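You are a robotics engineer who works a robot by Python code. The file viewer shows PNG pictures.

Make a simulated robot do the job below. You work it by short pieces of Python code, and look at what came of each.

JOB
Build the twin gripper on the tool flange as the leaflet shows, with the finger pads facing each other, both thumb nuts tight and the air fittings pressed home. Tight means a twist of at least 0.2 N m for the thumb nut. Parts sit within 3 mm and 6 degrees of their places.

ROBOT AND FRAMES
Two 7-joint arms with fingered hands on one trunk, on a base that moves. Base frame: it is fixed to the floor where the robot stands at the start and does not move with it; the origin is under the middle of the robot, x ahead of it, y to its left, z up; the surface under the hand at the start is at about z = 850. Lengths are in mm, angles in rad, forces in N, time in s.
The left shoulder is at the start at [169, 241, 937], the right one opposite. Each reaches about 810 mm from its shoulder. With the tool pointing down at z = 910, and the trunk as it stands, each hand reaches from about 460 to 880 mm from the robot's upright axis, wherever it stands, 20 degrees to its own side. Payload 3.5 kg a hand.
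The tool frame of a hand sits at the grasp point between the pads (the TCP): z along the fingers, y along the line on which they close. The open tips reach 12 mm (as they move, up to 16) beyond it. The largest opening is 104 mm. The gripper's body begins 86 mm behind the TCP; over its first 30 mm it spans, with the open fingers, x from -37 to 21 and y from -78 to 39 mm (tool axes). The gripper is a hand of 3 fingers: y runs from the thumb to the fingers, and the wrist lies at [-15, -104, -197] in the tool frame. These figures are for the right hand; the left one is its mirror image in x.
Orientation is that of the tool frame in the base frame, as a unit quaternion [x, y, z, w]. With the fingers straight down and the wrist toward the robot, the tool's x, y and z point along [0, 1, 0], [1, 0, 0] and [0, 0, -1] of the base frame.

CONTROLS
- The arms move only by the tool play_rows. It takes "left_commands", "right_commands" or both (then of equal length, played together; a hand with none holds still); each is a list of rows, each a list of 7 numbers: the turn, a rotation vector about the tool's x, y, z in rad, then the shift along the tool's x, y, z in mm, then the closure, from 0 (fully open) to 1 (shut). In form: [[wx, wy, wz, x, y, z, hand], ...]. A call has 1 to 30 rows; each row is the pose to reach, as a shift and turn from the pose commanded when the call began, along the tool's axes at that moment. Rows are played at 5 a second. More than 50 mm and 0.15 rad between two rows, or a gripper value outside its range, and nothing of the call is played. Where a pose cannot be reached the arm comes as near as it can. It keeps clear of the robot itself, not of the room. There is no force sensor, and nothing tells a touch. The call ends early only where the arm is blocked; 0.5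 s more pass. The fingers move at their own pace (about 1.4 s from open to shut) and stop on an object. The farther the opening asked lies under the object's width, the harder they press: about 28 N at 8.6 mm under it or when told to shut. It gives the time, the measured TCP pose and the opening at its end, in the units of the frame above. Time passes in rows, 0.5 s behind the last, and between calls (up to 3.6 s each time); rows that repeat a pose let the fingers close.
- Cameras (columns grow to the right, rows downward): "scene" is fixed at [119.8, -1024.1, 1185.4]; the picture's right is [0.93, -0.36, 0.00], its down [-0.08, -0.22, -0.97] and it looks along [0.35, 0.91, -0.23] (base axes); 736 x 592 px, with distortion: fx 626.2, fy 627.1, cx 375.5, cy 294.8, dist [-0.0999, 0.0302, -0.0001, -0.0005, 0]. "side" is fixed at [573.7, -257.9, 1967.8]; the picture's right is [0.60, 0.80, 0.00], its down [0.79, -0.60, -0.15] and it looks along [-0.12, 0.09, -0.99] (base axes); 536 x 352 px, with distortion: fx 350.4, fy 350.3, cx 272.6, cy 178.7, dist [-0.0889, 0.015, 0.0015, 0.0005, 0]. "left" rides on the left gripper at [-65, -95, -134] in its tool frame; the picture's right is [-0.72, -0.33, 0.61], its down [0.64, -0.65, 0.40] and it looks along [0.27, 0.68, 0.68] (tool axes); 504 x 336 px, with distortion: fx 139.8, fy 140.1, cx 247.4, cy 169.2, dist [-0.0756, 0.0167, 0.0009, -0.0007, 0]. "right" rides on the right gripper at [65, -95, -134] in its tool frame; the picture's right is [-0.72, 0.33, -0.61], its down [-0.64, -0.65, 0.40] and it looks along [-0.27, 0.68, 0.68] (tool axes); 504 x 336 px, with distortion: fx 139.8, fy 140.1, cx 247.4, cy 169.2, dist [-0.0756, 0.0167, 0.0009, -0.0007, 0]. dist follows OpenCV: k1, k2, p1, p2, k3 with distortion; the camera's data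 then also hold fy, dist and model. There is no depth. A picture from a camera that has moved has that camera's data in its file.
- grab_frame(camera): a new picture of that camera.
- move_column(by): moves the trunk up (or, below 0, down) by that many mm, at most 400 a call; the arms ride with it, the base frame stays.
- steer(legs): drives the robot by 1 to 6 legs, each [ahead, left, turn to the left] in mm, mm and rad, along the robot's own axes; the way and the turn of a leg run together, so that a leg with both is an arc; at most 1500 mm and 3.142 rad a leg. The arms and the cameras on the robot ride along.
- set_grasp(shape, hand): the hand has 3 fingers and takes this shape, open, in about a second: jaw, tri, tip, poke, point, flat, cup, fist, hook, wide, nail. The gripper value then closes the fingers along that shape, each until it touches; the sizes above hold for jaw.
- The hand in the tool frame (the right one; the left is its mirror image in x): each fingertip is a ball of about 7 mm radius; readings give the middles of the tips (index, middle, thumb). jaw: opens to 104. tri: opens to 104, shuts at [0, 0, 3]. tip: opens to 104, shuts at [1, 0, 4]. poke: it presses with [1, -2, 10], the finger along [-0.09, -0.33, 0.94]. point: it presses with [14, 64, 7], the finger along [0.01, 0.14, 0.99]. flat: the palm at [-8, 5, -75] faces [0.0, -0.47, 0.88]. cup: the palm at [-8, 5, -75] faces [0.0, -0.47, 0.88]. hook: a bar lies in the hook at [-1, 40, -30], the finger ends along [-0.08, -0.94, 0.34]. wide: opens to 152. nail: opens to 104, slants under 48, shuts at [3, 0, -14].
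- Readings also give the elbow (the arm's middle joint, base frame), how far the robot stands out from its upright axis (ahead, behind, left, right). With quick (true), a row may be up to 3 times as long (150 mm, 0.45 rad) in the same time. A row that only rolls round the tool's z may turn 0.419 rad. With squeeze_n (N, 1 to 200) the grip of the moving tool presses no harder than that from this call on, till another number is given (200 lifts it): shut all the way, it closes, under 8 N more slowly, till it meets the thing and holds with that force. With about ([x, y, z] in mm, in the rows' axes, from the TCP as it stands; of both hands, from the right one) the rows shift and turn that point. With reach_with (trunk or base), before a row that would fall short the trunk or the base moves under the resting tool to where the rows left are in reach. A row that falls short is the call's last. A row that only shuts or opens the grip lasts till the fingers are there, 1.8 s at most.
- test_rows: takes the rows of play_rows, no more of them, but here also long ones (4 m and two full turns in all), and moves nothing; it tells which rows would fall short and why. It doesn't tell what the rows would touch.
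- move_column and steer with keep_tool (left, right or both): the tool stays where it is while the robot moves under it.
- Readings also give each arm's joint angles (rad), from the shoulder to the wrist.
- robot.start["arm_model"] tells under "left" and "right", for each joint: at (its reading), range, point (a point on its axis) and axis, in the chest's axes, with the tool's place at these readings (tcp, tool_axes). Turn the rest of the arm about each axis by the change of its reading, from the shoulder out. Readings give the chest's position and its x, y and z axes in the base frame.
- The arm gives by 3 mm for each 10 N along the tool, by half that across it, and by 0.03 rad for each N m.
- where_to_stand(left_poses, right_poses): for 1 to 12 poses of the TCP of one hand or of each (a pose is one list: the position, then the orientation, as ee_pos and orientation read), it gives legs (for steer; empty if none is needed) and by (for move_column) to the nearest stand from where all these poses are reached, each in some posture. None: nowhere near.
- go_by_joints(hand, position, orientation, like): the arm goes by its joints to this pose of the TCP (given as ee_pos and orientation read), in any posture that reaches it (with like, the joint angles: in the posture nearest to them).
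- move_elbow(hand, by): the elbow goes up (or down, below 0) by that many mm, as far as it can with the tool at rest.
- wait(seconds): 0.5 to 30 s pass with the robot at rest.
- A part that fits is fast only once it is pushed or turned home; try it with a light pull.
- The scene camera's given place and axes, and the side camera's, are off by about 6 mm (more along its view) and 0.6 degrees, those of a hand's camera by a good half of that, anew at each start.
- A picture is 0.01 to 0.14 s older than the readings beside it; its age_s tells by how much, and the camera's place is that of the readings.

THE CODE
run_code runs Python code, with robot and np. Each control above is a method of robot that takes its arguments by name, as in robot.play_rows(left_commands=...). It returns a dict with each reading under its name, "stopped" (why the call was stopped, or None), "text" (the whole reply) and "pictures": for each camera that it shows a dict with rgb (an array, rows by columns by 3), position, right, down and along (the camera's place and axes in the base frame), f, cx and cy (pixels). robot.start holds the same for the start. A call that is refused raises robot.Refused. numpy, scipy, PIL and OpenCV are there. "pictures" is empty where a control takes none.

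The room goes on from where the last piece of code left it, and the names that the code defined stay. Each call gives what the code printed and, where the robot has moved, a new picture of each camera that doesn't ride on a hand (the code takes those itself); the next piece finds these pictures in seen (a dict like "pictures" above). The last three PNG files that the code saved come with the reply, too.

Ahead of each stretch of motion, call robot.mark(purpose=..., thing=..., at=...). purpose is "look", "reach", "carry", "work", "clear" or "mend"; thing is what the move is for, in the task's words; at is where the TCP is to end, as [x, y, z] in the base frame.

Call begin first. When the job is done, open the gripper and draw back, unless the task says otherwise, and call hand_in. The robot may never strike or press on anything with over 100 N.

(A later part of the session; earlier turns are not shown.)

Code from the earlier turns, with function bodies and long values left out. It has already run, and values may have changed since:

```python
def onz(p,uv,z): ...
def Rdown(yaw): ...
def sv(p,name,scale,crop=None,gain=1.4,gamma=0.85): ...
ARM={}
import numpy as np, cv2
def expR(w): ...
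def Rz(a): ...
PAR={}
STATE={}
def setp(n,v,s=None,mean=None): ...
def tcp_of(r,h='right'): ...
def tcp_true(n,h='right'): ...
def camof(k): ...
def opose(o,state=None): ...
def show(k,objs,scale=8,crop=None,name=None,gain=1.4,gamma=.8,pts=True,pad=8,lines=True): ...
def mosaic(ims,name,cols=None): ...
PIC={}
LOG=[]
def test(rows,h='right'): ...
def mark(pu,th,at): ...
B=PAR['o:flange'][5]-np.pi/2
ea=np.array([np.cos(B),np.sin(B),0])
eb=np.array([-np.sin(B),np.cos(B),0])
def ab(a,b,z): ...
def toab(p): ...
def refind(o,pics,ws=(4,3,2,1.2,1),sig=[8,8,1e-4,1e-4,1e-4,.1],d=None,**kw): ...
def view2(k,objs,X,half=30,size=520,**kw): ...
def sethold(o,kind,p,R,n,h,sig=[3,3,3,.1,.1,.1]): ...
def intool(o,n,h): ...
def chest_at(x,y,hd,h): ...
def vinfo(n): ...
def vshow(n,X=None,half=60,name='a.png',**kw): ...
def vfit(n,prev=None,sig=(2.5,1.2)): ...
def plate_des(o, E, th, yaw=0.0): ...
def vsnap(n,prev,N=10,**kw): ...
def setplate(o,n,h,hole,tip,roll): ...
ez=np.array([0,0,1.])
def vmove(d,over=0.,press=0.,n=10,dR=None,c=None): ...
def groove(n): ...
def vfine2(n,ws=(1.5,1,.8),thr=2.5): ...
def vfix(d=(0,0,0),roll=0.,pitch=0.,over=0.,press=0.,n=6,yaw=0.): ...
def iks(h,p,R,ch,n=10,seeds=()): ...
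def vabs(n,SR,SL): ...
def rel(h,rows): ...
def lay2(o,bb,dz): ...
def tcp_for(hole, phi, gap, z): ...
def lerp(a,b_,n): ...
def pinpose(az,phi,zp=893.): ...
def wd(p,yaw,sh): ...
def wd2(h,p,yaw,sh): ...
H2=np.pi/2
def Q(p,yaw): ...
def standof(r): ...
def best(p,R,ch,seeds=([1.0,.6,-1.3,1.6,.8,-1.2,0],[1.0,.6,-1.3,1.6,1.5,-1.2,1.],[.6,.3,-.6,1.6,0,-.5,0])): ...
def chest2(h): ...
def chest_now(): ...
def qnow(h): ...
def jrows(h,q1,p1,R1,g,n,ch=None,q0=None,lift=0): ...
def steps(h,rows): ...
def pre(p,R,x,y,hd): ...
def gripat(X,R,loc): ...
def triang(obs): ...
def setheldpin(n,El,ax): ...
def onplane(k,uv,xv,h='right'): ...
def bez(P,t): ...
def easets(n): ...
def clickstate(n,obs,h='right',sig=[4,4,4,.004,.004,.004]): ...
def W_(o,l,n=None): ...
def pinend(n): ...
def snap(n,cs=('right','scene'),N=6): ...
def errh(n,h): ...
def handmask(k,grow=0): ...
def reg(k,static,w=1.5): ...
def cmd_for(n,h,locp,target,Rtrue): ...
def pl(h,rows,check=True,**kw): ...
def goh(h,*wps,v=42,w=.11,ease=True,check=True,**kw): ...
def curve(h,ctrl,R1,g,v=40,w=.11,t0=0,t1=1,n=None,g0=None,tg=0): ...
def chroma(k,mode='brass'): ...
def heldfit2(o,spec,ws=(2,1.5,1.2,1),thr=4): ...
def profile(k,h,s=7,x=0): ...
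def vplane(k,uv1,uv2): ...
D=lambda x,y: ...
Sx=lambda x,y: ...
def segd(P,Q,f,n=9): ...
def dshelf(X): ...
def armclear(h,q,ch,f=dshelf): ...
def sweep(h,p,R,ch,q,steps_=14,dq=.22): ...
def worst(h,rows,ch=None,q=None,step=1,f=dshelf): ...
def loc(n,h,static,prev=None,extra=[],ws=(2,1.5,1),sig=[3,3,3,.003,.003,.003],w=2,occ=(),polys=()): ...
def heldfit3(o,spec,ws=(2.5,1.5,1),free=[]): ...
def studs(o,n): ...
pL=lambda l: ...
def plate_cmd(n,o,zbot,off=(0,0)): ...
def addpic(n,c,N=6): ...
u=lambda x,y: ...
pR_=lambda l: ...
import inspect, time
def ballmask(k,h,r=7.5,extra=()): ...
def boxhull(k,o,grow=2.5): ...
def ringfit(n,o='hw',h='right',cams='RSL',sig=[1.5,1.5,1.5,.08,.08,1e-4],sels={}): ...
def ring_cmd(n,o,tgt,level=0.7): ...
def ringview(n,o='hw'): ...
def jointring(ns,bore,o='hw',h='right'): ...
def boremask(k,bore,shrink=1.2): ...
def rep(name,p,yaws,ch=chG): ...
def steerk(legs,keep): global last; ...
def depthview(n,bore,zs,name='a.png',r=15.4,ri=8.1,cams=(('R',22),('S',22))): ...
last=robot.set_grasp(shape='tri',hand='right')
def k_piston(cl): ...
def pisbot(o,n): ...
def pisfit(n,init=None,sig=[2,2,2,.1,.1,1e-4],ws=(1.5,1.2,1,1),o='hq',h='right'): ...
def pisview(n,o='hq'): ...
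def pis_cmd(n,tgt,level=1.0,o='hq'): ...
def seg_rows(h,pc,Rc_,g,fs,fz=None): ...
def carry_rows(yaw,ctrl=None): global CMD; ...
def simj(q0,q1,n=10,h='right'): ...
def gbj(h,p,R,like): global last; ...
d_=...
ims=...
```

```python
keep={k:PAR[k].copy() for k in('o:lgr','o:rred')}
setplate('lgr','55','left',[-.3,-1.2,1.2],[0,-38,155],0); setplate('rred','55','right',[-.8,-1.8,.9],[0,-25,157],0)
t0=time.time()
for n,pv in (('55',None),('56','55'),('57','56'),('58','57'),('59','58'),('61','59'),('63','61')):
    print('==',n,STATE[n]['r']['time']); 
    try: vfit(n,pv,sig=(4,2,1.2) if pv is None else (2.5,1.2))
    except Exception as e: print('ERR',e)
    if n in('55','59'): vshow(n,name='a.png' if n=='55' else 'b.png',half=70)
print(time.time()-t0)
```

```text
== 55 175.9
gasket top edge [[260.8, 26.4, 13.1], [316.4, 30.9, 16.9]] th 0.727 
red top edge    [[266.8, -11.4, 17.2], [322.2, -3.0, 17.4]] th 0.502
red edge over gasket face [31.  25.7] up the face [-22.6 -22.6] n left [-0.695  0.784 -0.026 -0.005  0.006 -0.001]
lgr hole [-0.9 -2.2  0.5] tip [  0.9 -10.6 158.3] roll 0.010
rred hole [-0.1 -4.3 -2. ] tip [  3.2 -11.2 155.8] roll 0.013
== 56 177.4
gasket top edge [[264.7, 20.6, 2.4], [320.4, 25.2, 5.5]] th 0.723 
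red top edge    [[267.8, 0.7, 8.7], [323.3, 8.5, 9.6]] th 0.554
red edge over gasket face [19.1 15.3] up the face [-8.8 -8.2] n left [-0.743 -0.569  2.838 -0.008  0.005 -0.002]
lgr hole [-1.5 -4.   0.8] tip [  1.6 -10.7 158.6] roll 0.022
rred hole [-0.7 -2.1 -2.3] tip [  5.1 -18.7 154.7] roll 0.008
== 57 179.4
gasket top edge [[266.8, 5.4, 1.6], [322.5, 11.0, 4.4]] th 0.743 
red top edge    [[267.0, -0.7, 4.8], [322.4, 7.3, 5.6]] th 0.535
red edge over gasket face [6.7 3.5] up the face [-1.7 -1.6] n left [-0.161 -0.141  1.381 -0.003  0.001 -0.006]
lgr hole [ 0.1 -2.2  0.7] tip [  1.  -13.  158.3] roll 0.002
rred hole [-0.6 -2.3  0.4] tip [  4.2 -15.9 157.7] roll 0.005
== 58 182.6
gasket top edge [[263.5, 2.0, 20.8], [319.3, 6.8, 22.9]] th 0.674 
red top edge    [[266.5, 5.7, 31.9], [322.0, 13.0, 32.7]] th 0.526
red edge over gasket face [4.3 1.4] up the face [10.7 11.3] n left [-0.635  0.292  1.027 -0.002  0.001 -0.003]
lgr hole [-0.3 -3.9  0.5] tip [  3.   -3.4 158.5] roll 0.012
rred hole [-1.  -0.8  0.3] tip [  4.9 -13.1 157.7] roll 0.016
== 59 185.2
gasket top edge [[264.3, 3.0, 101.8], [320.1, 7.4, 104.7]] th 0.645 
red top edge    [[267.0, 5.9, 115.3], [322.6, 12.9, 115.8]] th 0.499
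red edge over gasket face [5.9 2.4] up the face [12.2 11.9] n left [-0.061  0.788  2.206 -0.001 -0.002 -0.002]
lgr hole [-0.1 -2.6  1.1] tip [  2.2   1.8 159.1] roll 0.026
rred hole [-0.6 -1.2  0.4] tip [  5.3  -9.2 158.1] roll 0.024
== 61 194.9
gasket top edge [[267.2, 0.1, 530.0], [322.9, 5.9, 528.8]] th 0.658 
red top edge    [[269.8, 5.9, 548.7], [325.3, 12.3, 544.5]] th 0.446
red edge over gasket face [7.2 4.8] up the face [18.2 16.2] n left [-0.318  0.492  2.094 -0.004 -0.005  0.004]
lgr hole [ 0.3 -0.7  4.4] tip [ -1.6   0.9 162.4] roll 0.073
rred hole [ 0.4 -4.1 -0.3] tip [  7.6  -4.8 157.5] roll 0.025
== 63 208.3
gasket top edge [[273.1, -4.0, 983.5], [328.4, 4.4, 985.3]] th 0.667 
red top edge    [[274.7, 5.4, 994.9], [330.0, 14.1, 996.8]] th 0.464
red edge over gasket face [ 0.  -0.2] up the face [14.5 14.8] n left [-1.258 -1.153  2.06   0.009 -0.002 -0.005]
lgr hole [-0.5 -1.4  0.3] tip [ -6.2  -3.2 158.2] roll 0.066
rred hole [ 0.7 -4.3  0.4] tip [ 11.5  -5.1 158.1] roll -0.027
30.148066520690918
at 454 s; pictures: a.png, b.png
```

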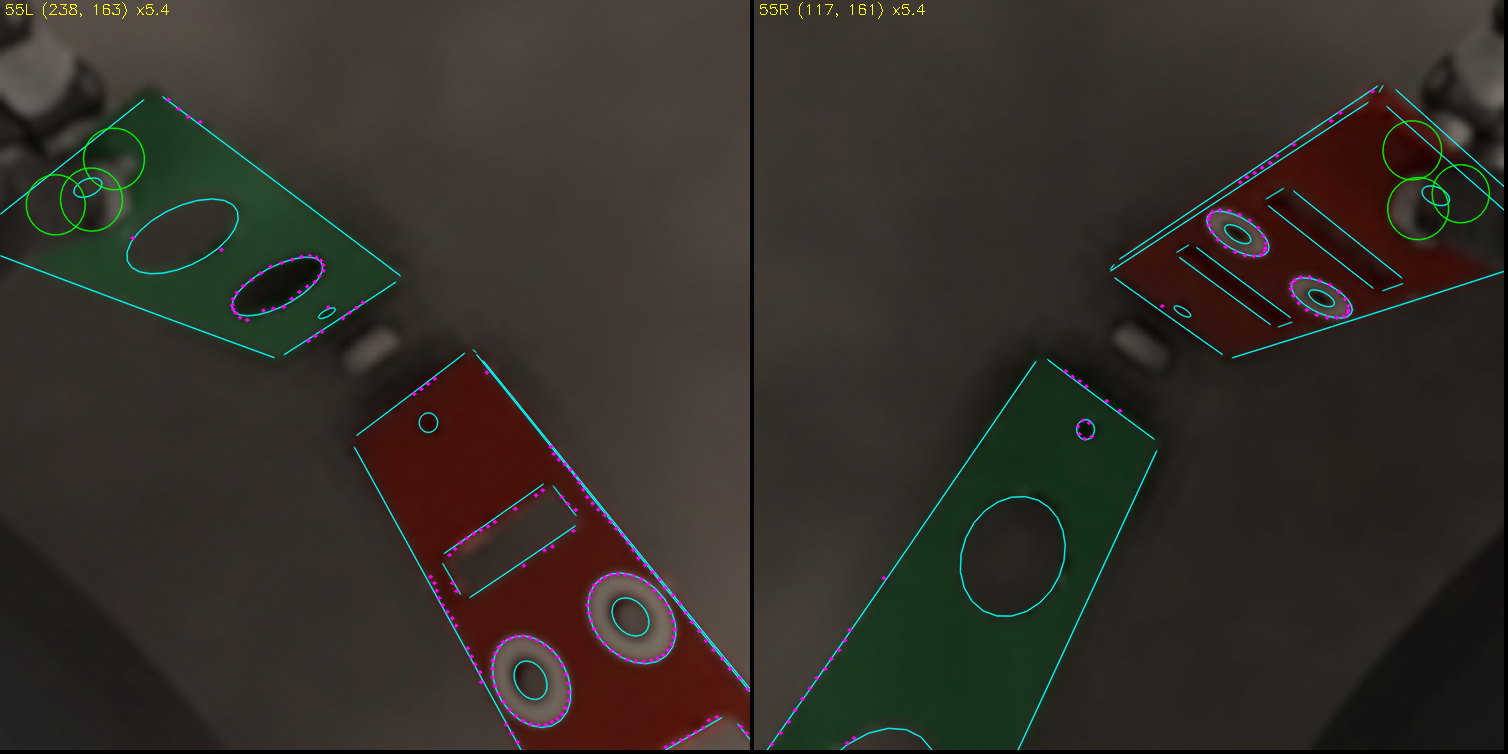

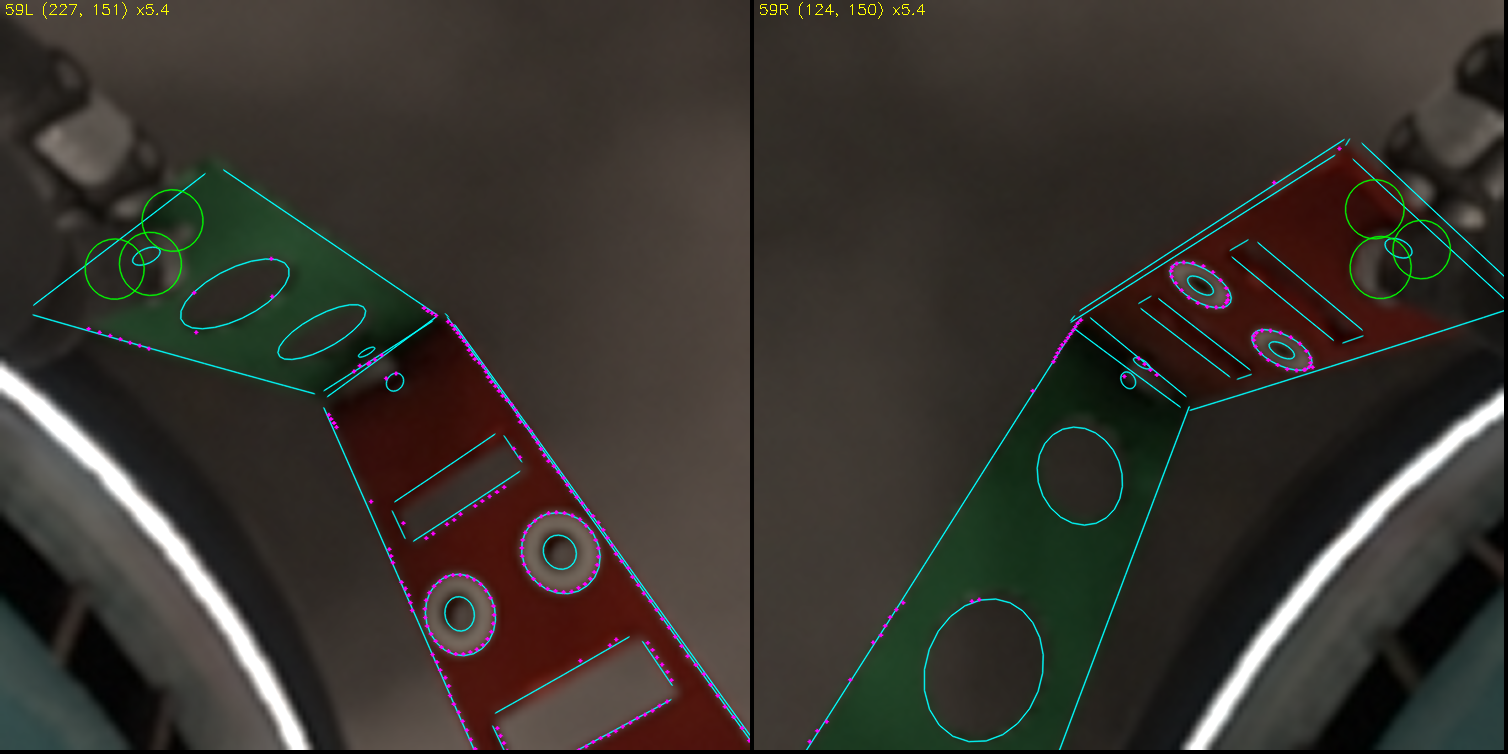

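```python
for c_,r in LOG:
    if 149<r['time']<252: print(r['time'],'R',np.round(r['right_joint angles'],2).tolist(),'L',np.round(r['left_joint angles'],2).tolist(),round(r['chest position'][2]),r['trunk travel left (down, up)'][0])
print('now',qnow('right').round(2),qnow('left').round(2))
for h_ in (-40,0,60,120,200,297,400,490,600,700): c=chest2(h_); print(h_,c[0].round(0),round(np.arctan2(-c[1][2,0],c[1][0,0]),3),(c[0]+c[1]@[20,-240.5,0]).round(0))
print(ARM['left']['rng'].round(2).tolist())
```

```text
150.0 R [0.13, 1.44, -0.04, 1.57, 1.91, -1.44, 1.73] L [1.99, 0.45, -1.72, 1.75, 2.1, -1.26, 3.0] 1207 -301.0
160.7 R [0.37, 0.37, -1.0, 1.51, 0.34, -1.45, 2.48] L [0.09, 0.21, -0.44, 1.48, 0.23, -1.33, 1.98] 1208 -301.0
162.7 R [0.28, 0.3, -1.06, 1.25, 0.24, -1.18, 2.52] L [0.08, 0.17, -0.52, 1.16, 0.2, -1.02, 2.0] 1208 -301.0
175.9 R [0.36, -0.05, -0.64, 0.83, -0.37, -0.88, 2.29] L [0.24, 0.07, -0.52, 0.82, -0.16, -0.51, 2.32] 905 0.0
177.4 R [0.48, -0.07, -0.87, 0.64, -0.26, -0.83, 2.47] L [0.33, 0.02, -0.51, 0.63, -0.15, -0.42, 2.32] 906 0.0
179.4 R [0.48, -0.07, -0.87, 0.64, -0.26, -0.83, 2.47] L [0.35, -0.02, -0.5, 0.59, -0.21, -0.42, 2.36] 906 0.0
182.6 R [0.44, 0.04, -0.99, 0.93, -0.17, -1.03, 2.49] L [0.24, 0.04, -0.53, 0.89, -0.17, -0.6, 2.34] 907 0.0
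185.2 R [0.34, 0.2, -0.98, 1.48, -0.14, -1.38, 2.44] L [0.04, 0.18, -0.59, 1.48, -0.13, -0.95, 2.36] 907 0.0
187.8 R [0.34, 0.22, -0.96, 1.74, -0.08, -1.65, 2.38] L [-0.01, 0.24, -0.57, 1.78, -0.06, -1.22, 2.31] 906 0.0
191.3 R [0.35, 0.18, -0.94, 1.59, 0.07, -1.67, 2.33] L [0.02, 0.21, -0.56, 1.66, 0.09, -1.33, 2.29] 1026 -120.0
196.1 R [0.36, 0.09, -0.91, 1.28, 0.22, -1.61, 2.23] L [0.1, 0.18, -0.6, 1.39, 0.28, -1.4, 2.28] 1275 -370.0
203.5 R [0.28, 0.17, -0.9, 1.59, 0.2, -1.79, 2.27] L [-0.01, 0.24, -0.6, 1.71, 0.24, -1.57, 2.37] 1655 -748.0
210.8 R [0.62, -0.06, -0.92, 0.99, 0.33, -1.61, 2.18] L [0.27, 0.2, -0.5, 1.34, 0.37, -1.53, 2.18] 1654 -748.0
214.6 R [0.64, -0.02, -1.09, 0.96, 0.43, -1.49, 2.28] L [0.18, 0.08, -0.33, 1.3, 0.18, -1.46, 2.05] 1549 -643.0
216.0 R [0.63, -0.0, -1.08, 0.93, 0.43, -1.45, 2.26] L [0.24, 0.2, -0.51, 1.28, 0.33, -1.4, 2.17] 1549 -643.0
217.8 R [0.63, 0.02, -1.08, 0.95, 0.43, -1.45, 2.25] L [0.23, 0.21, -0.5, 1.29, 0.34, -1.4, 2.15] 1549 -643.0
219.8 R [0.62, 0.03, -1.08, 0.96, 0.43, -1.44, 2.24] L [0.23, 0.22, -0.49, 1.26, 0.35, -1.37, 2.14] 1549 -643.0
221.9 R [0.62, 0.13, -1.03, 1.2, 0.46, -1.62, 2.26] L [0.2, 0.3, -0.47, 1.47, 0.4, -1.53, 2.17] 1549 -643.0
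224.3 R [0.73, 0.33, -0.98, 1.63, 0.65, -1.94, 2.33] L [0.24, 0.39, -0.38, 1.85, 0.52, -1.9, 2.24] 1547 -643.0
230.9 R [0.96, 0.45, -1.37, 1.49, 1.01, -1.29, 0.14] L [0.72, 0.52, -0.98, 1.52, 0.85, -1.44, 0.09] 1549 -642.0
235.4 R [1.14, 0.22, -2.05, 1.43, 0.48, -1.21, -1.33] L [0.97, 0.36, -1.61, 1.43, 0.66, -0.93, -1.83] 1548 -642.0
238.6 R [0.44, 0.48, -1.22, 1.28, -0.44, -0.22, -0.32] L [0.87, 0.17, -1.71, 1.11, 0.43, -0.9, -1.78] 1548 -642.0
244.4 R [1.03, 0.13, -2.02, 0.96, 0.92, -0.77, -1.72] L [0.83, 0.05, -1.53, 0.79, 0.71, -0.84, -2.19] 1434 -527.0
245.9 R [1.26, 0.36, -1.98, 1.63, 0.85, -1.1, -1.46] L [0.93, 0.34, -1.5, 1.54, 0.67, -1.27, -1.94] 1434 -527.0
251.2 R [0.37, 1.43, -1.4, 1.86, 2.22, -0.13, -1.46] L [0.17, 0.69, -0.35, 1.89, 0.48, -1.13, 0.41] 1434 -527.0
now [ 0.6   1.11 -0.65  2.4   0.98 -1.2   0.4 ] [ 2.    2.08 -1.97  2.38  1.62 -1.   -0.38]
-40 [170.   0. 906.] 0.495 [ 187. -240.  896.]
0 [150.   0. 946.] 0.433 [ 168. -240.  937.]
60 [ 122.    0. 1006.] 0.349 [ 141. -240.  999.]
120 [  96.    0. 1066.] 0.271 [ 115. -240. 1060.]
200 [  65.    0. 1146.] 0.181 [  84. -240. 1142.]
297 [  35.    0. 1242.] 0.097 [  55. -240. 1241.]
400 [  16.    0. 1346.] 0.044 [  36. -240. 1345.]
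490 [   8.    0. 1436.] 0.018 [  27. -240. 1435.]
600 [   1.    0. 1546.] -0.0 [  21. -240. 1546.]
700 [  -2.    0. 1646.] -0.008 [  18. -240. 1646.]
[[-1.15, 2.97], [-0.4, 2.57], [-2.57, 2.57], [0.03, 2.51], [-2.86, 2.86], [-2.01, 2.01], [-3.0, 3.0]]
at 454 s; pictures: none, as the robot has not moved
```

```python
def Rend(p=0.62):   # flipped hand, tool z forward and p below the horizontal
    z=ea*np.cos(p)-ez*np.sin(p); y=-ea*np.sin(p)-ez*np.cos(p); return np.stack([np.cross(y,z),y,z],1)
print(toab(W_('red',[-85,0,0])),toab(W_('red',[85,0,0])),toab(W_('green',[-85,0,0])),toab(W_('green',[85,0,0])))
bx,by,bh=last['robot x, y, heading']
for h_ in (297,360,420,490):
    c=chest_at(bx,by,bh,h_); out=[]
    for h,b_,sd in (('right',-243,[1.03,.13,-2.02,.96,.92,-.77,-1.72]),('left',-71,[.83,.05,-1.53,.79,.71,-.84,-2.19])):
        for P,p in ((ab(520,b_,874),.62),(ab(548,b_,874),.62),(ab(560,b_,960),.7),(ab(540,b_,1080),1.2)):
            s=iks(h,P,Rend(p),c,0,[sd]); out.append((h[0],s[0][0],s[0][3],int(armclear(h,s[0][1],c))) if s else None)
    print(h_,out)
cam=camof('140D')
for uv in [(105/3.4,495/3.4),(232/3.4,905/3.4),(365/3.4,1190/3.4),(690/3.4,1100/3.4)]: print(toab(onz(cam,np.array([uv]),0)[0]))
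```

```text
[ 532.4 -242.3  869.9] [ 702.4 -242.6  869.9] [533.1 -70.7 866.6] [703.  -75.1 866.6]
297 [('r', np.float64(0.43), 4, 473), ('r', np.float64(0.53), 4, 468), ('r', np.float64(0.5), 4, 466), ('r', np.float64(0.31), 6, 467), ('l', np.float64(0.55), 2, 122), ('l', np.float64(0.52), 2, 125), ('l', np.float64(0.5), 2, 110), ('l', np.float64(0.22), 6, 150)]
360 [('r', np.float64(0.63), 4, 472), ('r', np.float64(0.73), 4, 470), ('r', np.float64(0.63), 4, 467), ('r', np.float64(0.37), 6, 467), ('l', np.float64(0.51), 2, 161), ('l', np.float64(0.47), 2, 163), ('l', np.float64(0.47), 2, 135), ('l', np.float64(0.28), 6, 161)]
420 [('r', np.float64(0.81), 6, 471), ('r', np.float64(0.86), 6, 468), ('r', np.float64(0.73), 6, 466), ('r', np.float64(0.43), 6, 466), ('l', np.float64(0.45), 2, 198), ('l', np.float64(0.38), 2, 204), ('l', np.float64(0.43), 2, 163), ('l', np.float64(0.26), 2, 179)]
490 [('r', np.float64(0.88), 2, 473), ('r', np.float64(0.84), 2, 468), ('r', np.float64(0.85), 6, 469), ('r', np.float64(0.5), 6, 466), ('l', np.float64(0.3), 2, 249), ('l', np.float64(0.15), 2, 264), ('l', np.float64(0.33), 2, 206), ('l', np.float64(0.15), 2, 219)]
[ -448.2 -1264.3     0. ]
[  322.  -1290.3     0. ]
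[  840.3 -1252.7    -0. ]
[ 922.9 -701.2    0. ]
at 454 s; pictures: none, as the robot has not moved
```

```python
ims=[view2(k,[],tcp_true(k[:-1],'right')[0]+[0,0,20],half=(75,70),size=640,gain=2,lines=False) for k in('40S','41S','42S','44S','45S')]+[view2('44L',[],tcp_true('44','left')[0],half=(75,70),size=640,gain=1.6,lines=True)]
mosaic(ims,'a.png',3)
for n in ('39','40','41','42','43','44','45','46'):
    s=STATE[n]; print(n,s.get('grip'),s['r']['right_fingertips'],s['r']['left_fingertips'],tcp_true(n,'right')[0].round(1))
print(PAR['o:hgr'],intool('hgr','42','right'))
```

```text
39 None [[0.3, 25.5, 3.9], [-9.4, -3.7, -46.6], [0.0, -27.1, 2.7]] [[-9.4, 27.3, 4.0], [9.3, 27.1, 4.4], [0.4, -27.8, 3.1]] [ 575.7 -227.1  886.1]
40 None [[0.3, 25.5, 3.9], [-9.4, -3.7, -46.6], [0.0, -27.1, 2.7]] [[-9.4, 27.3, 4.0], [9.3, 27.1, 4.4], [0.4, -27.8, 3.1]] [ 575.9 -226.9  864.4]
41 None [[1.4, 9.3, 2.5], [-8.1, -4.3, -55.5], [-0.1, -12.2, 1.1]] [[-9.4, 27.3, 4.0], [9.3, 27.1, 4.4], [0.4, -27.8, 3.1]] [ 576.4 -226.8  864.3]
42 None [[0.3, 14.2, 4.2], [-9.4, -4.6, -46.8], [0.6, -15.4, 3.0]] [[-9.4, 27.3, 4.0], [9.3, 27.1, 4.4], [0.4, -27.8, 3.1]] [ 409.9 -173.4 1021.3]
43 None [[0.3, 14.2, 4.2], [-9.4, -4.6, -46.8], [0.6, -15.4, 3.0]] [[-7.9, 15.2, 3.6], [8.9, 13.8, 4.4], [0.7, -14.8, 2.7]] [ 409.6 -173.7 1021.4]
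44 None [[0.3, 14.2, 4.2], [-9.4, -4.6, -46.8], [0.6, -15.4, 3.0]] [[-7.9, 15.2, 3.6], [8.9, 13.8, 4.4], [0.7, -14.8, 2.7]] [ 409.9 -173.8 1021.2]
45 None [[0.3, 14.2, 4.2], [-9.4, -4.6, -46.8], [0.6, -15.4, 3.0]] [[-10.8, 3.2, 4.4], [6.8, 3.9, 3.0], [-1.0, -6.5, 0.9]] [ 410.  -173.1 1021.3]
46 None [[0.2, 24.1, 3.7], [-9.4, -4.6, -46.8], [0.2, -23.6, 2.9]] [[-10.3, 3.4, 4.0], [8.3, 3.9, 2.4], [0.1, -5.4, 2.2]] [ 410.6 -213.3 1083.7]
[1.37  4.059 7.925 0.614 0.315 1.665] (array([-1.37 ,  4.059, -7.925]), array([[-0.003,  0.957, -0.291],
       [ 0.807, -0.17 , -0.566],
       [-0.591, -0.236, -0.771]]))
at 454 s; pictures: a.png
```

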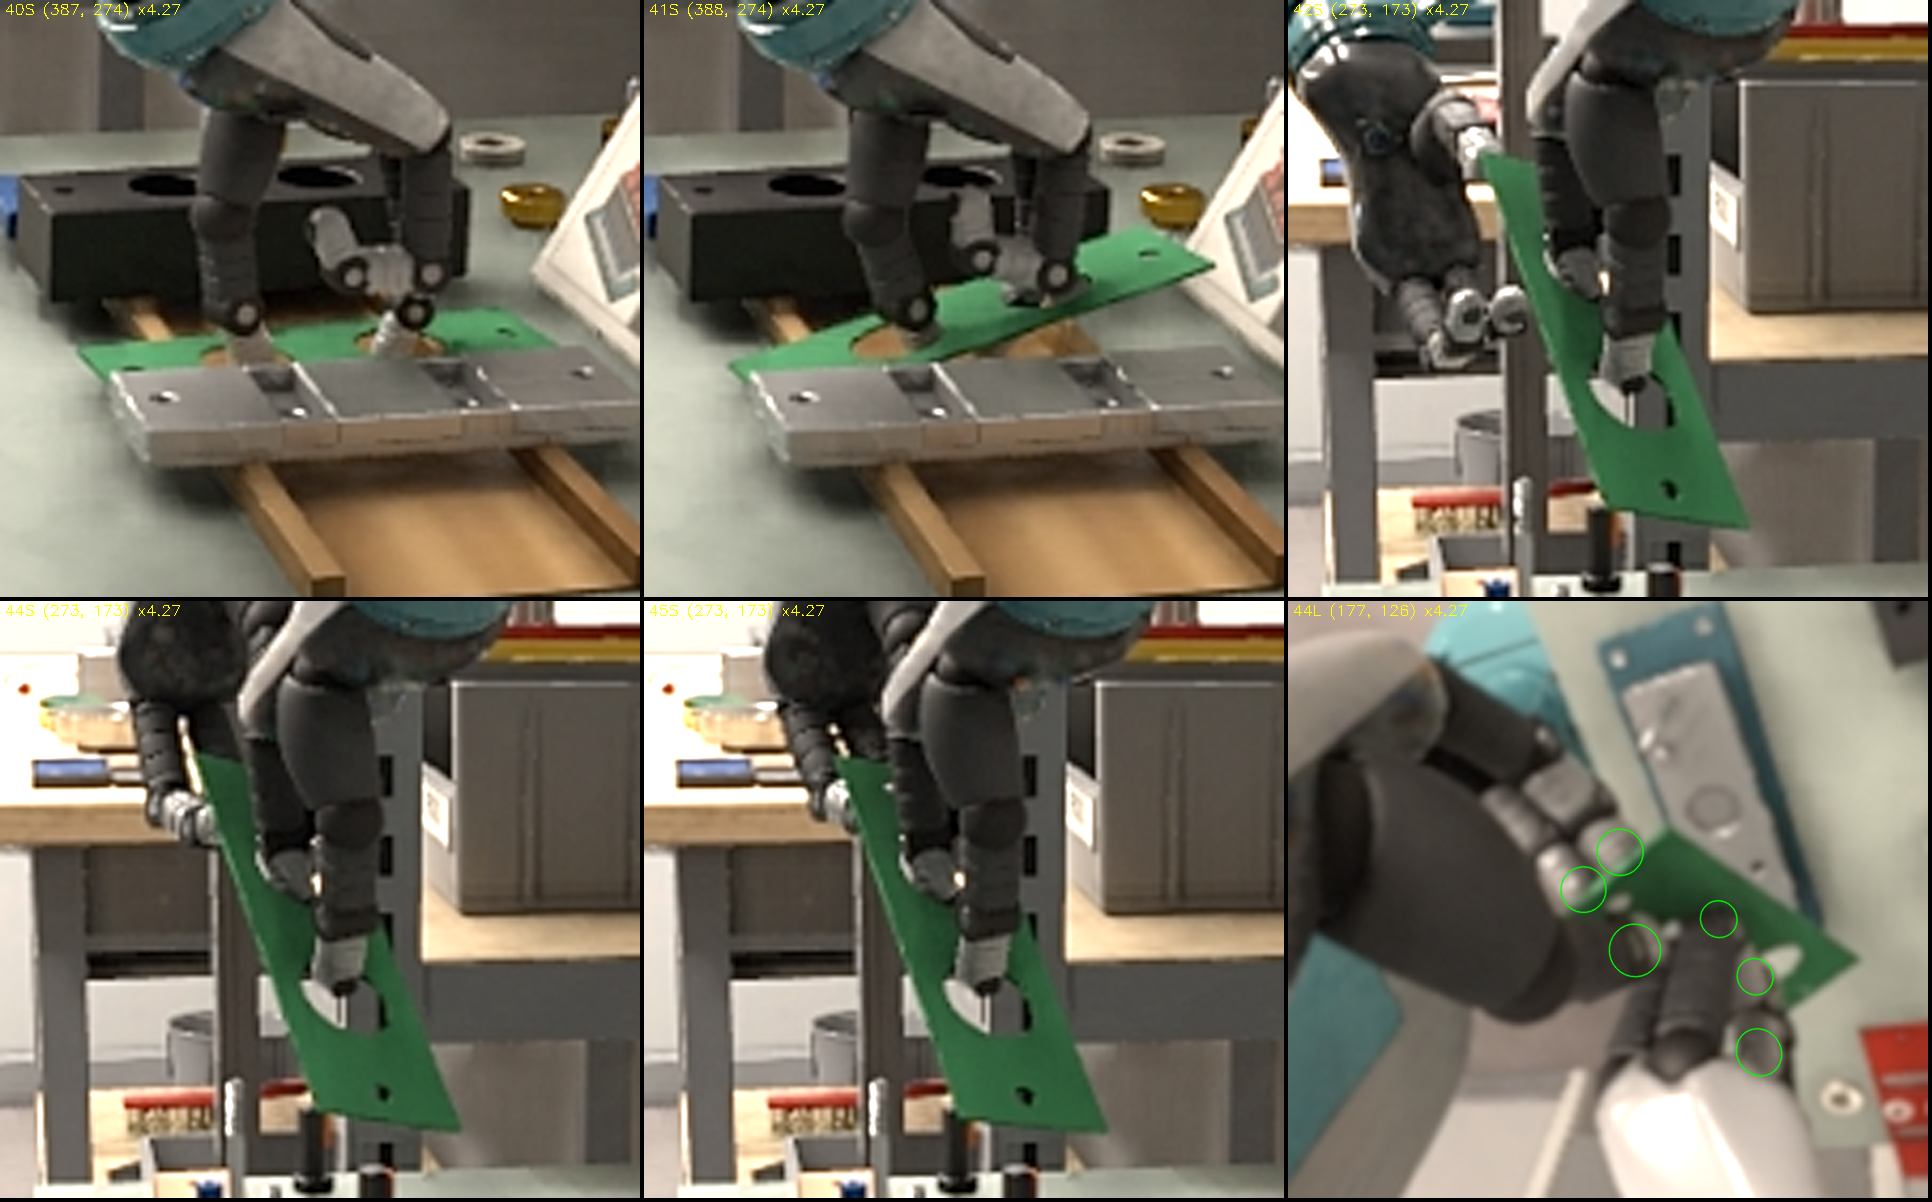

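```python
ch=chest_now()
def Rv(az,p):   # flipped hand: tool z heads along azimuth az (bench axes), p below the horizontal, thumb on top
    d=ea*np.cos(az)+eb*np.sin(az); z=d*np.cos(p)-ez*np.sin(p); y=-d*np.sin(p)-ez*np.cos(p); return np.stack([np.cross(y,z),y,z],1)
HO_=ab(520,-220,1000)
for psi in (0,.3,.6):
    u_=-ea*np.sin(psi)+eb*np.cos(psi)
    for p in (0.1,.35):
        s=iks('left',HO_+72*u_,Rv(psi-H2,p),ch,0,[[1.99,.45,-1.72,1.75,2.1,-1.26,2.8],[.8,.5,-.6,1.6,1.5,-1.2,2.],[.5,.5,-.3,1.5,1.0,-1.2,2.]])
        print(psi,p,[(a[0],a[1].tolist(),toab(a[2]).round(0).tolist(),a[3],int(armclear('left',a[1],ch))) for a in s[:2]])
    print('  right',best(HO_,Rdown(B+psi),ch))
gy=opose('grey')[0]
for p in (.2,.35,.5):
    s=iks('right',gy-72*eb+[0,0,3],Rv(H2,p),ch,0,[[.13,1.44,-.04,1.57,1.91,-1.44,1.73],[1.2,.8,-1.4,1.8,1.,-1.3,2.5]])
    print('red end',p,[(a[0],a[1].tolist(),toab(a[2]).round(0).tolist(),a[3]) for a in s[:2]])
```

```text
0 0.1 [(np.float64(0.64), [0.97, 0.28, -0.97, 1.56, 1.43, -1.25, 2.36], [300.0, 219.0, 1064.0], 7, 113), (np.float64(0.63), [1.21, 0.39, -1.32, 1.56, 1.69, -0.98, 2.37], [321.0, 249.0, 1120.0], 7, 84)]
0 0.35 [(np.float64(0.45), [1.18, 0.26, -1.15, 1.57, 1.39, -1.34, 2.56], [333.0, 215.0, 1111.0], 7, 108), (np.float64(0.45), [1.15, 0.25, -1.11, 1.57, 1.36, -1.37, 2.55], [331.0, 211.0, 1104.0], 7, 111)]
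  right 0.22
0.3 0.1 [(np.float64(0.41), [0.53, 0.04, -0.57, 1.9, 0.83, -1.54, 2.59], [222.0, 140.0, 978.0], 7, 214), (np.float64(0.41), [0.53, 0.04, -0.57, 1.9, 0.83, -1.54, 2.59], [222.0, 140.0, 977.0], 7, 214)]
0.3 0.35 [(np.float64(0.24), [0.71, 0.02, -0.7, 1.85, 0.78, -1.74, 2.76], [267.0, 139.0, 1007.0], 7, 201), (np.float64(0.24), [0.71, 0.02, -0.69, 1.85, 0.78, -1.74, 2.76], [267.0, 138.0, 1007.0], 7, 200)]
  right 0.21
0.6 0.1 [(np.float64(0.19), [0.22, -0.22, -0.53, 2.11, 0.32, -1.61, 2.66], [148.0, 53.0, 956.0], 2, 281), (np.float64(0.19), [0.22, -0.22, -0.53, 2.11, 0.32, -1.61, 2.66], [148.0, 53.0, 956.0], 2, 281)]
0.6 0.35 [(np.float64(0.1), [0.39, -0.29, -0.59, 2.02, 0.21, -1.9, 2.76], [195.0, 38.0, 976.0], 6, 304), (np.float64(0.1), [0.39, -0.29, -0.59, 2.02, 0.21, -1.9, 2.76], [195.0, 38.0, 976.0], 6, 304)]
  right 0.25
red end 0.2 [(np.float64(0.89), [0.8, 0.8, -0.88, 1.31, 1.72, -1.12, 1.87], [343.0, -526.0, 1080.0], 6), (np.float64(0.79), [0.7, 0.73, -0.69, 1.31, 1.59, -1.22, 1.88], [334.0, -515.0, 1060.0], 6)]
red end 0.35 [(np.float64(0.89), [0.91, 0.83, -1.04, 1.39, 1.62, -1.12, 2.04], [356.0, -529.0, 1100.0], 6), (np.float64(0.77), [0.79, 0.76, -0.81, 1.39, 1.49, -1.23, 2.04], [346.0, -518.0, 1075.0], 6)]
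red end 0.5 [(np.float64(0.8), [1.0, 0.82, -1.12, 1.45, 1.48, -1.18, 2.2], [368.0, -524.0, 1112.0], 7), (np.float64(0.71), [0.88, 0.76, -0.91, 1.45, 1.37, -1.29, 2.18], [359.0, -515.0, 1088.0], 6)]
at 454 s; pictures: none, as the robot has not moved
```

```python
loc('140','right',{'black':dict(sel='t|c|v'),'flange':dict(sel='Bt|Bb'),'green':dict(sel='t|c|h'),'grey':dict(sel='t-x|t\\+y')},w=2.5,ws=(2.5,2,1.5,1))
Xg=opose('green')[0]; YG=PAR['o:green'][5]+H2
pc,Rc_=cmd_for('140','right',[0,0,0],np.r_[Xg[:2],886],Rdown(YG))
rows=curve('right',[ab(570,-150,985),pc+[0,0,60],pc],Rc_,0.35,v=36,w=.11,t1=.85)
print(len(rows),steps('right',rows),test(rows))
mark('mend','gasket',pc)
pl('right',rows,squeeze_n=200)
snap('141',('right','scene'))
RG={'black':dict(sel='t\\+x|t-y|t\\+y|c'),'flange':dict(sel='Bt'),'green':dict(sel='t|c|h'),'grey':dict(sel='t|h|s'),'holder':dict(sel='t')}
loc('141','right',RG,prev='140',w=2.5,ws=(2.5,2,1.5,1))
tp,tR=tcp_true('141'); print('gasket in tool',tR.T@(Xg-tp),last['right_fingertips'])
mosaic([view2('141S',['green'],Xg+[0,0,20],half=(75,60),size=900,gain=2,pts=False),show('141R',list(RG),3,crop=(20,60,330,336))],'a.png')
```

```text
true 140 right [ 404.11 -362.9   978.17] true-cmd [-0.06 -0.6   1.17] [-0.005 -0.005 -0.   ] n [ 0.168 -0.081 -0.075 -0.001 -0.002  0.001] sd [0.14 0.13 0.21]
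9 (np.float64(35.58687163234021), np.float64(0.10746577666230145)) True
t=455.9 stop=None pos=[ 587.8 -202.   884.9] yaw=1.330 tilt=[-0.012  0.001] gap=65.7 tips=[[9.4, 40.9, 4.0], [-7.7, 41.6, 3.9], [-0.2, -40.9, 2.8]]
  q=[1.079, 0.202, -0.93, 1.002, 1.312, -1.187, -0.878] elbow=[328.0, -431.3, 1088.6] chest=[67.6, -137.6, 1244.2] base=[27.9, -136.2, -0.054]
  read-cmd=[-0.6  0.1  0.1] rot=[ 0.001  0.004 -0.001]
  TEXT: right joints allow a turn about the tool's z of: [2.618, -0.349]
true 141 right [ 587.87 -200.37  884.85] true-cmd [-0.57  1.77  0.02] [ 0.001 -0.003 -0.001] n [-0.759  1.619  0.325 -0.    -0.007 -0.001] sd [0.03 0.03 0.07]
gasket in tool [-1.147 -2.185 18.24 ] [[9.4, 40.9, 4.0], [-7.7, 41.6, 3.9], [-0.2, -40.9, 2.8]]
at 456 s; pictures: scene, side, a.png
```

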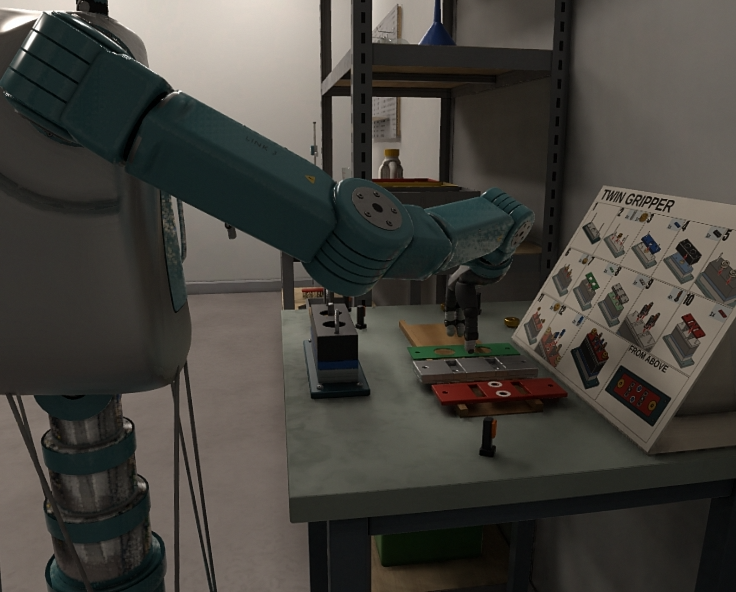

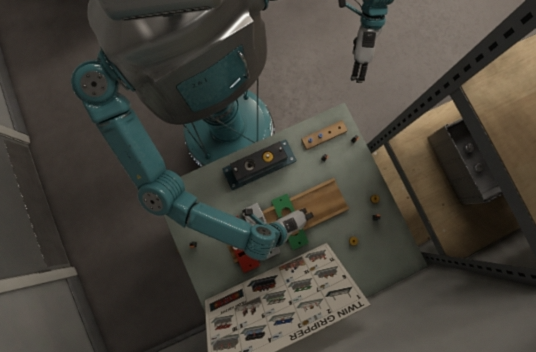

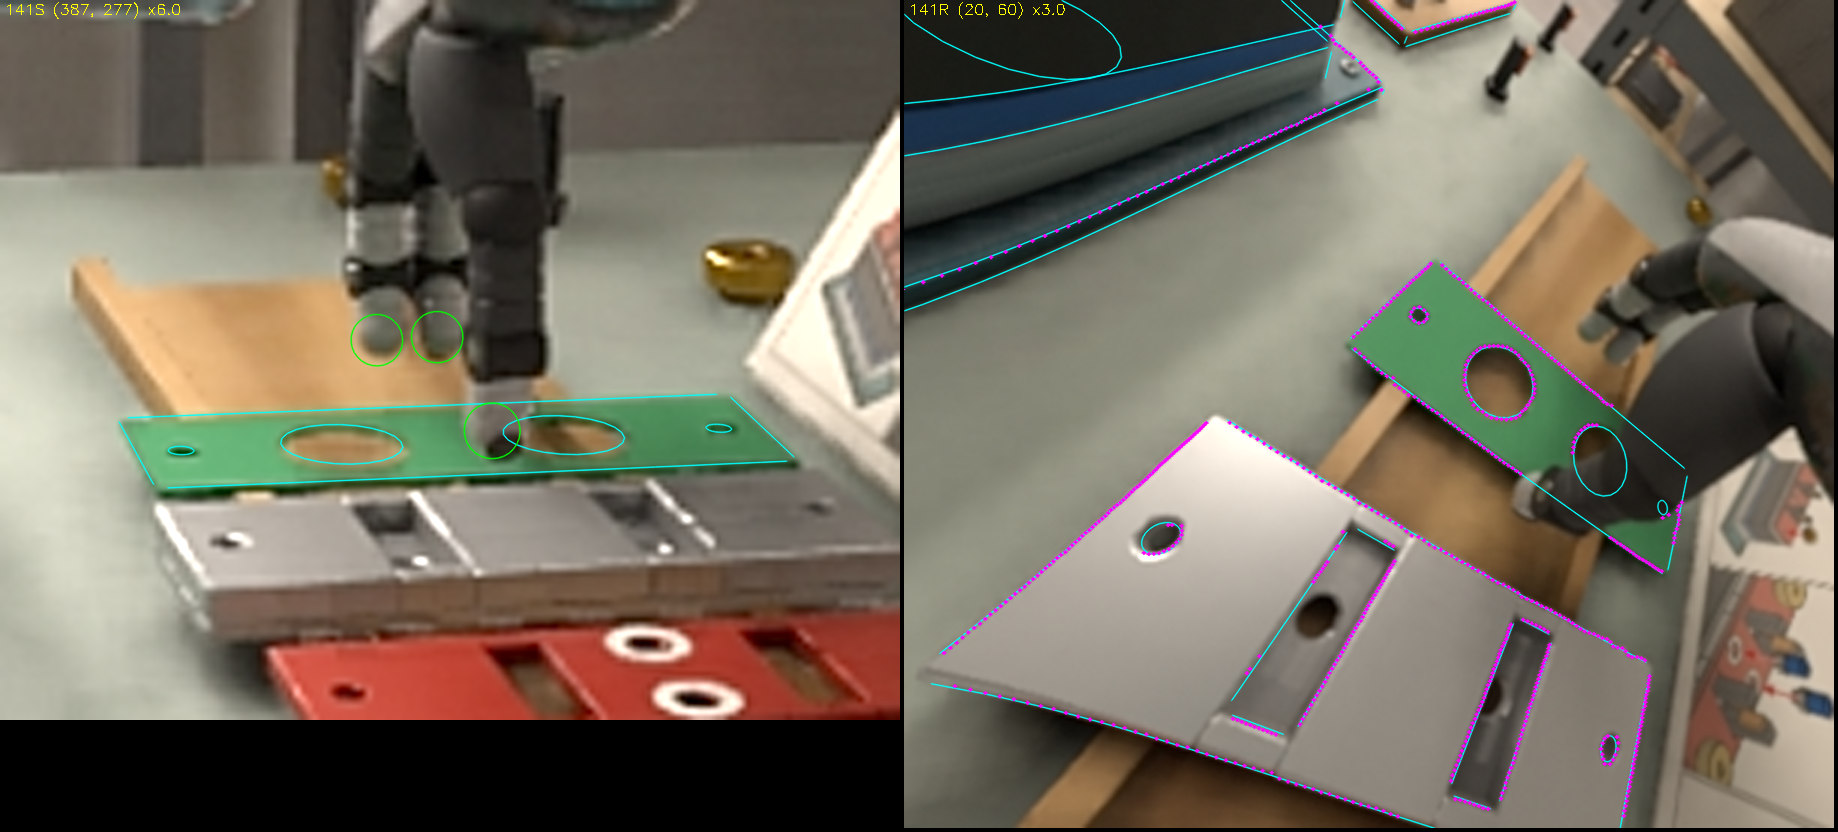

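```python
pc,Rc_=cmd_for('141','right',[0.3,0.3,0],np.r_[Xg[:2],865.3],Rdown(YG))
mark('mend','gasket',pc)
pl('right',seg_rows('right',pc,Rc_,.35,(1,1,1),(.4,.8,1))+[(pc,Rc_,.35),(pc,Rc_,.505)])
snap('142',('right','scene')); 
pl('right',[(pc+[0,0,z],Rc_,.505) for z in (4,12,22)])
snap('143',('right','scene'))
for n in('142','143'): setp('n:%s:right'%n,PAR['n:141:right'],[2,2,2,.003,.003,.003])
ims=[view2(k,[],tcp_true(k[:-1])[0],half=(75,50),size=900,gain=2,lines=False) for k in('142S','143S','142R','143R')]; mosaic(ims,'a.png',2)
```

```text
t=458.0 stop=None pos=[ 589.2 -205.4  865.7] yaw=1.330 tilt=[-0.004 -0.002] gap=36.4 tips=[[7.3, 24.9, 4.1], [-9.1, 26.2, 2.8], [0.9, -18.7, 0.5]]
  q=[1.056, 0.194, -0.93, 0.962, 1.307, -1.155, -0.923] elbow=[325.8, -428.8, 1084.6] chest=[67.6, -137.6, 1244.2] base=[27.9, -136.2, -0.054]
  read-cmd=[ 0.  -0.5  0.4] rot=[-0.001  0.002 -0.001]
  TEXT: right joints allow a turn about the tool's z of: [2.618, -0.349]
t=459.0 stop=None pos=[ 589.3 -203.6  888. ] yaw=1.330 tilt=[-0.004 -0.002] gap=50.6 tips=[[9.8, 33.0, 4.1], [-8.8, 31.9, 3.0], [-0.3, -32.9, 3.0]]
  q=[1.077, 0.213, -0.925, 1.023, 1.304, -1.192, -0.871] elbow=[329.0, -435.6, 1083.9] chest=[67.6, -137.6, 1244.2] base=[27.9, -136.2, -0.054]
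  read-cmd=[0.1 1.3 0.7] rot=[-0.001  0.002 -0.001]
  TEXT: right joints allow a turn about the tool's z of: [2.618, -0.349]
at 459 s; pictures: scene, side, a.png
```

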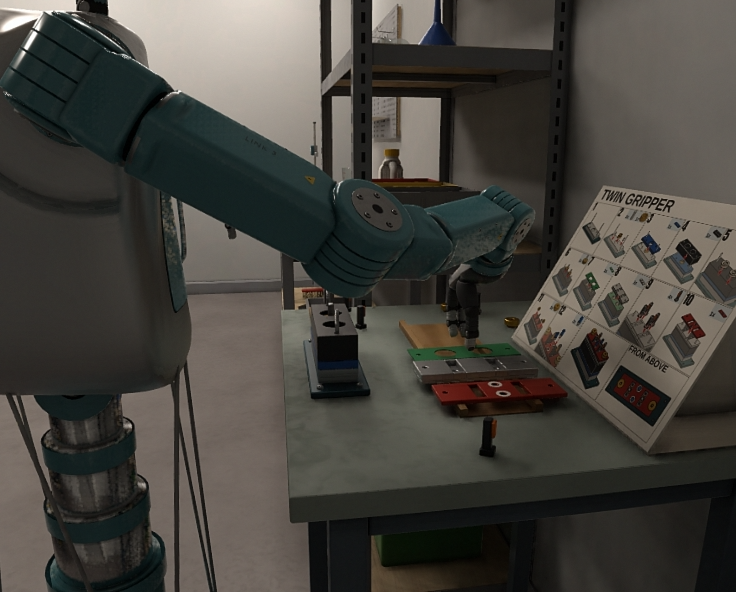

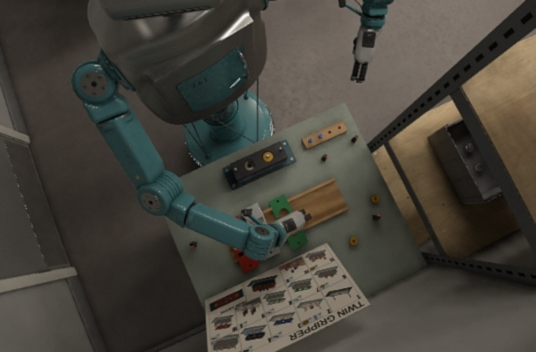

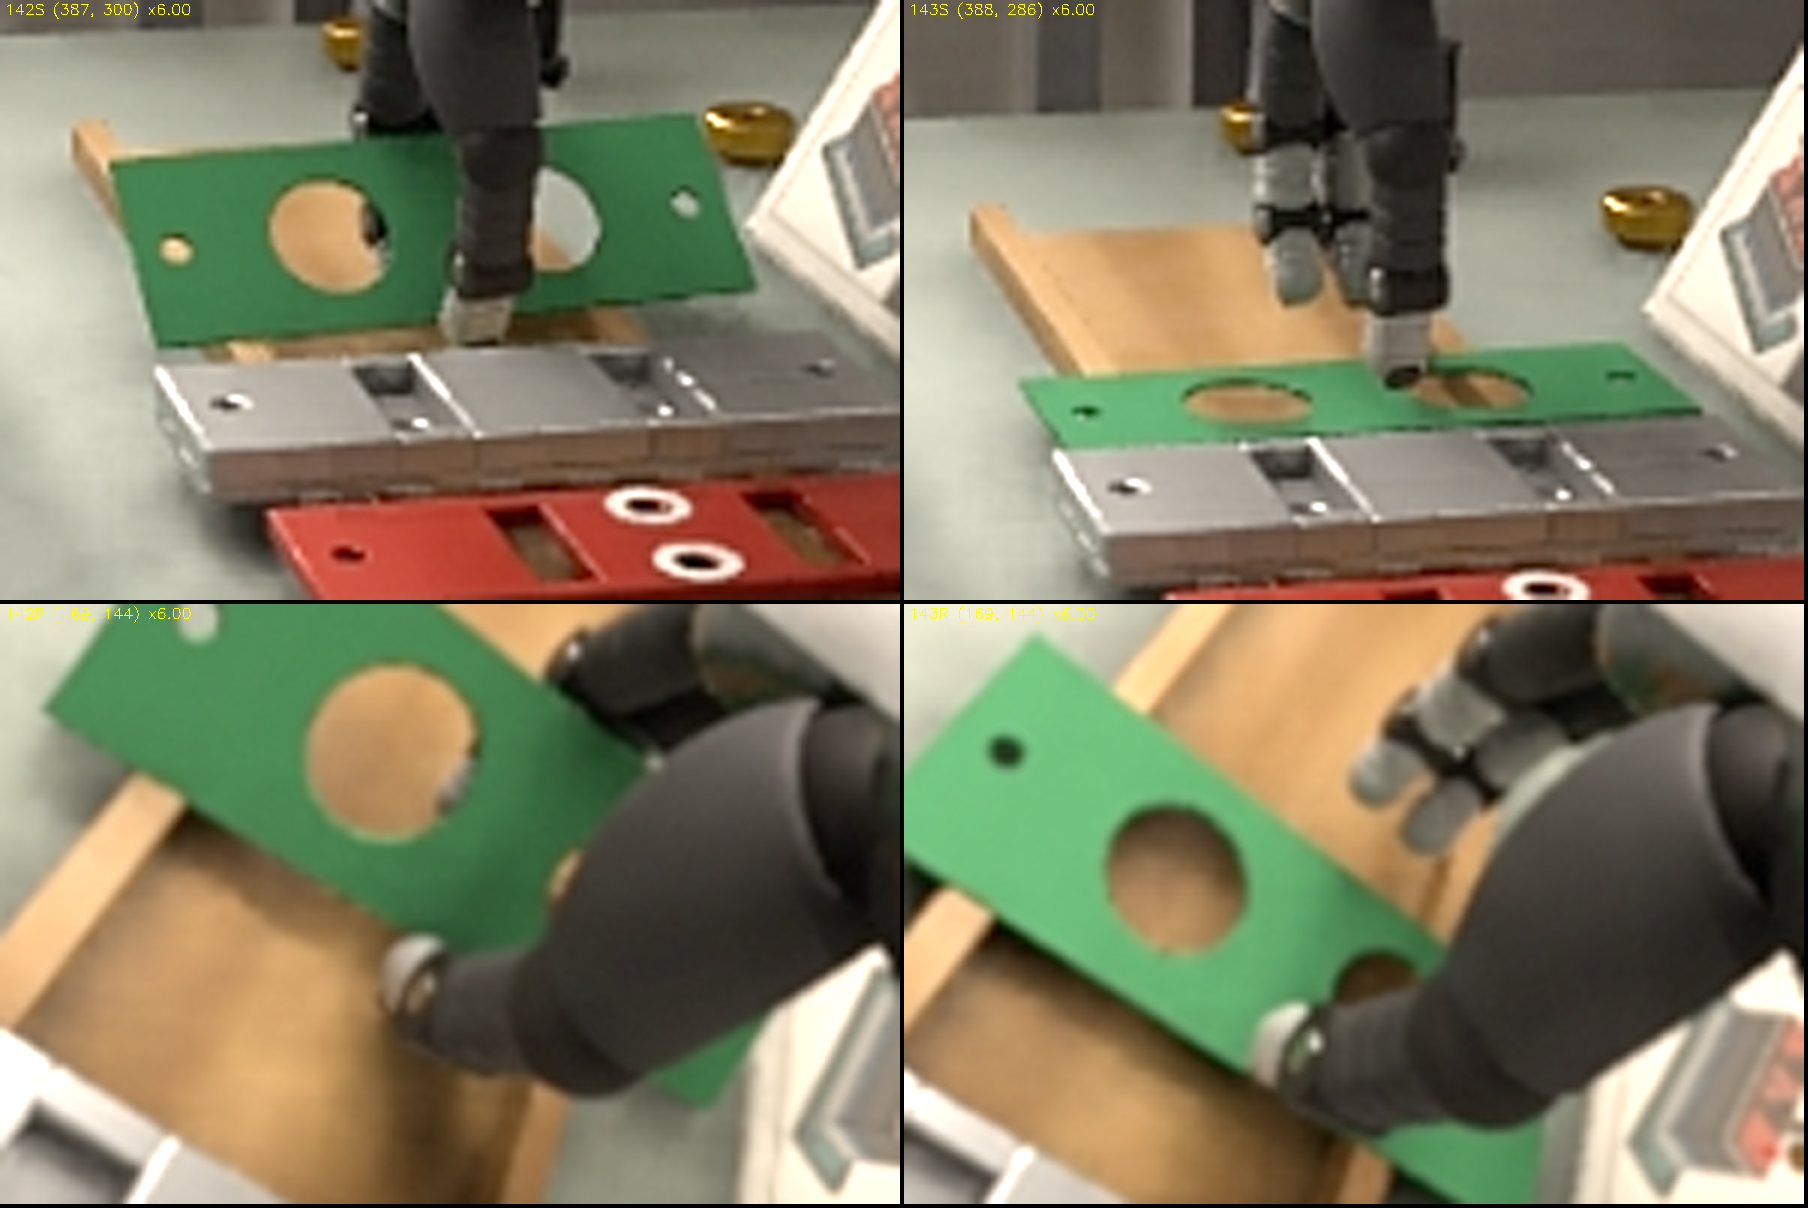

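```python
RG2={k:v for k,v in RG.items() if k!='green'}
loc('143','right',RG2,prev='141',w=2.5,ws=(2.5,2,1.5,1))
g0=PAR['o:green'].copy()
refind('green',['143R','143S'],d=np.r_[-10*eb,0,0,0],ws=(6,4,3,2,1.2,1),sel='t|c|h')
# how it sat in the hand
loc('142','right',{k:v for k,v in RG2.items()},prev='141',w=2.5,ws=(2.5,2,1.5,1),polys=[[(170,130),(300,130),(300,240),(170,170)]])
tp,tR=tcp_true('142'); Rg=expR(0.62*ea)@Rz(g0[5]); sethold('hgr','green',tp+tR@[0,8,-20],Rg,'142','right',sig=[6,6,6,.2,.2,.1])
heldfit3('hgr',{'142R':'t|c|h','142S':'t|c|h'},ws=(6,4,2.5,1.5,1)); print(intool('hgr','142','right'))
mosaic([view2('143R',['green'],opose('green')[0],half=70,size=640),view2('142R',['hgr'],tp,half=75,size=640),view2('142S',['hgr'],tp,half=65,size=640,gain=2)],'a.png')
```

```text
true 143 right [ 588.75 -203.71  887.37] true-cmd [-0.41  1.16  0.08] [-0.006 -0.003 -0.003] n [-1.097  1.311 -0.705 -0.004 -0.003 -0.001] sd [0.03 0.03 0.07]
green [ 586.738 -208.678  866.6      0.       0.      -0.18 ] [617.7 -79.1 866.6] [0.07 0.05 0.   0.   0.   0.  ]
true 142 right [ 588.74 -203.71  865.99] true-cmd [-0.42  1.17  0.7 ] [-0.001 -0.003 -0.003] n [-0.821  1.832 -0.022  0.001 -0.003 -0.002] sd [0.04 0.03 0.07]
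hgr [-3.057  8.677 18.65   0.772  0.08   0.124] [0.049 0.163 0.085 0.005 0.003 0.002]
(array([  3.057,   8.677, -18.65 ]), array([[-0.993,  0.094, -0.072],
       [ 0.118,  0.707, -0.697],
       [-0.014, -0.701, -0.713]]))
at 459 s; pictures: a.png
```

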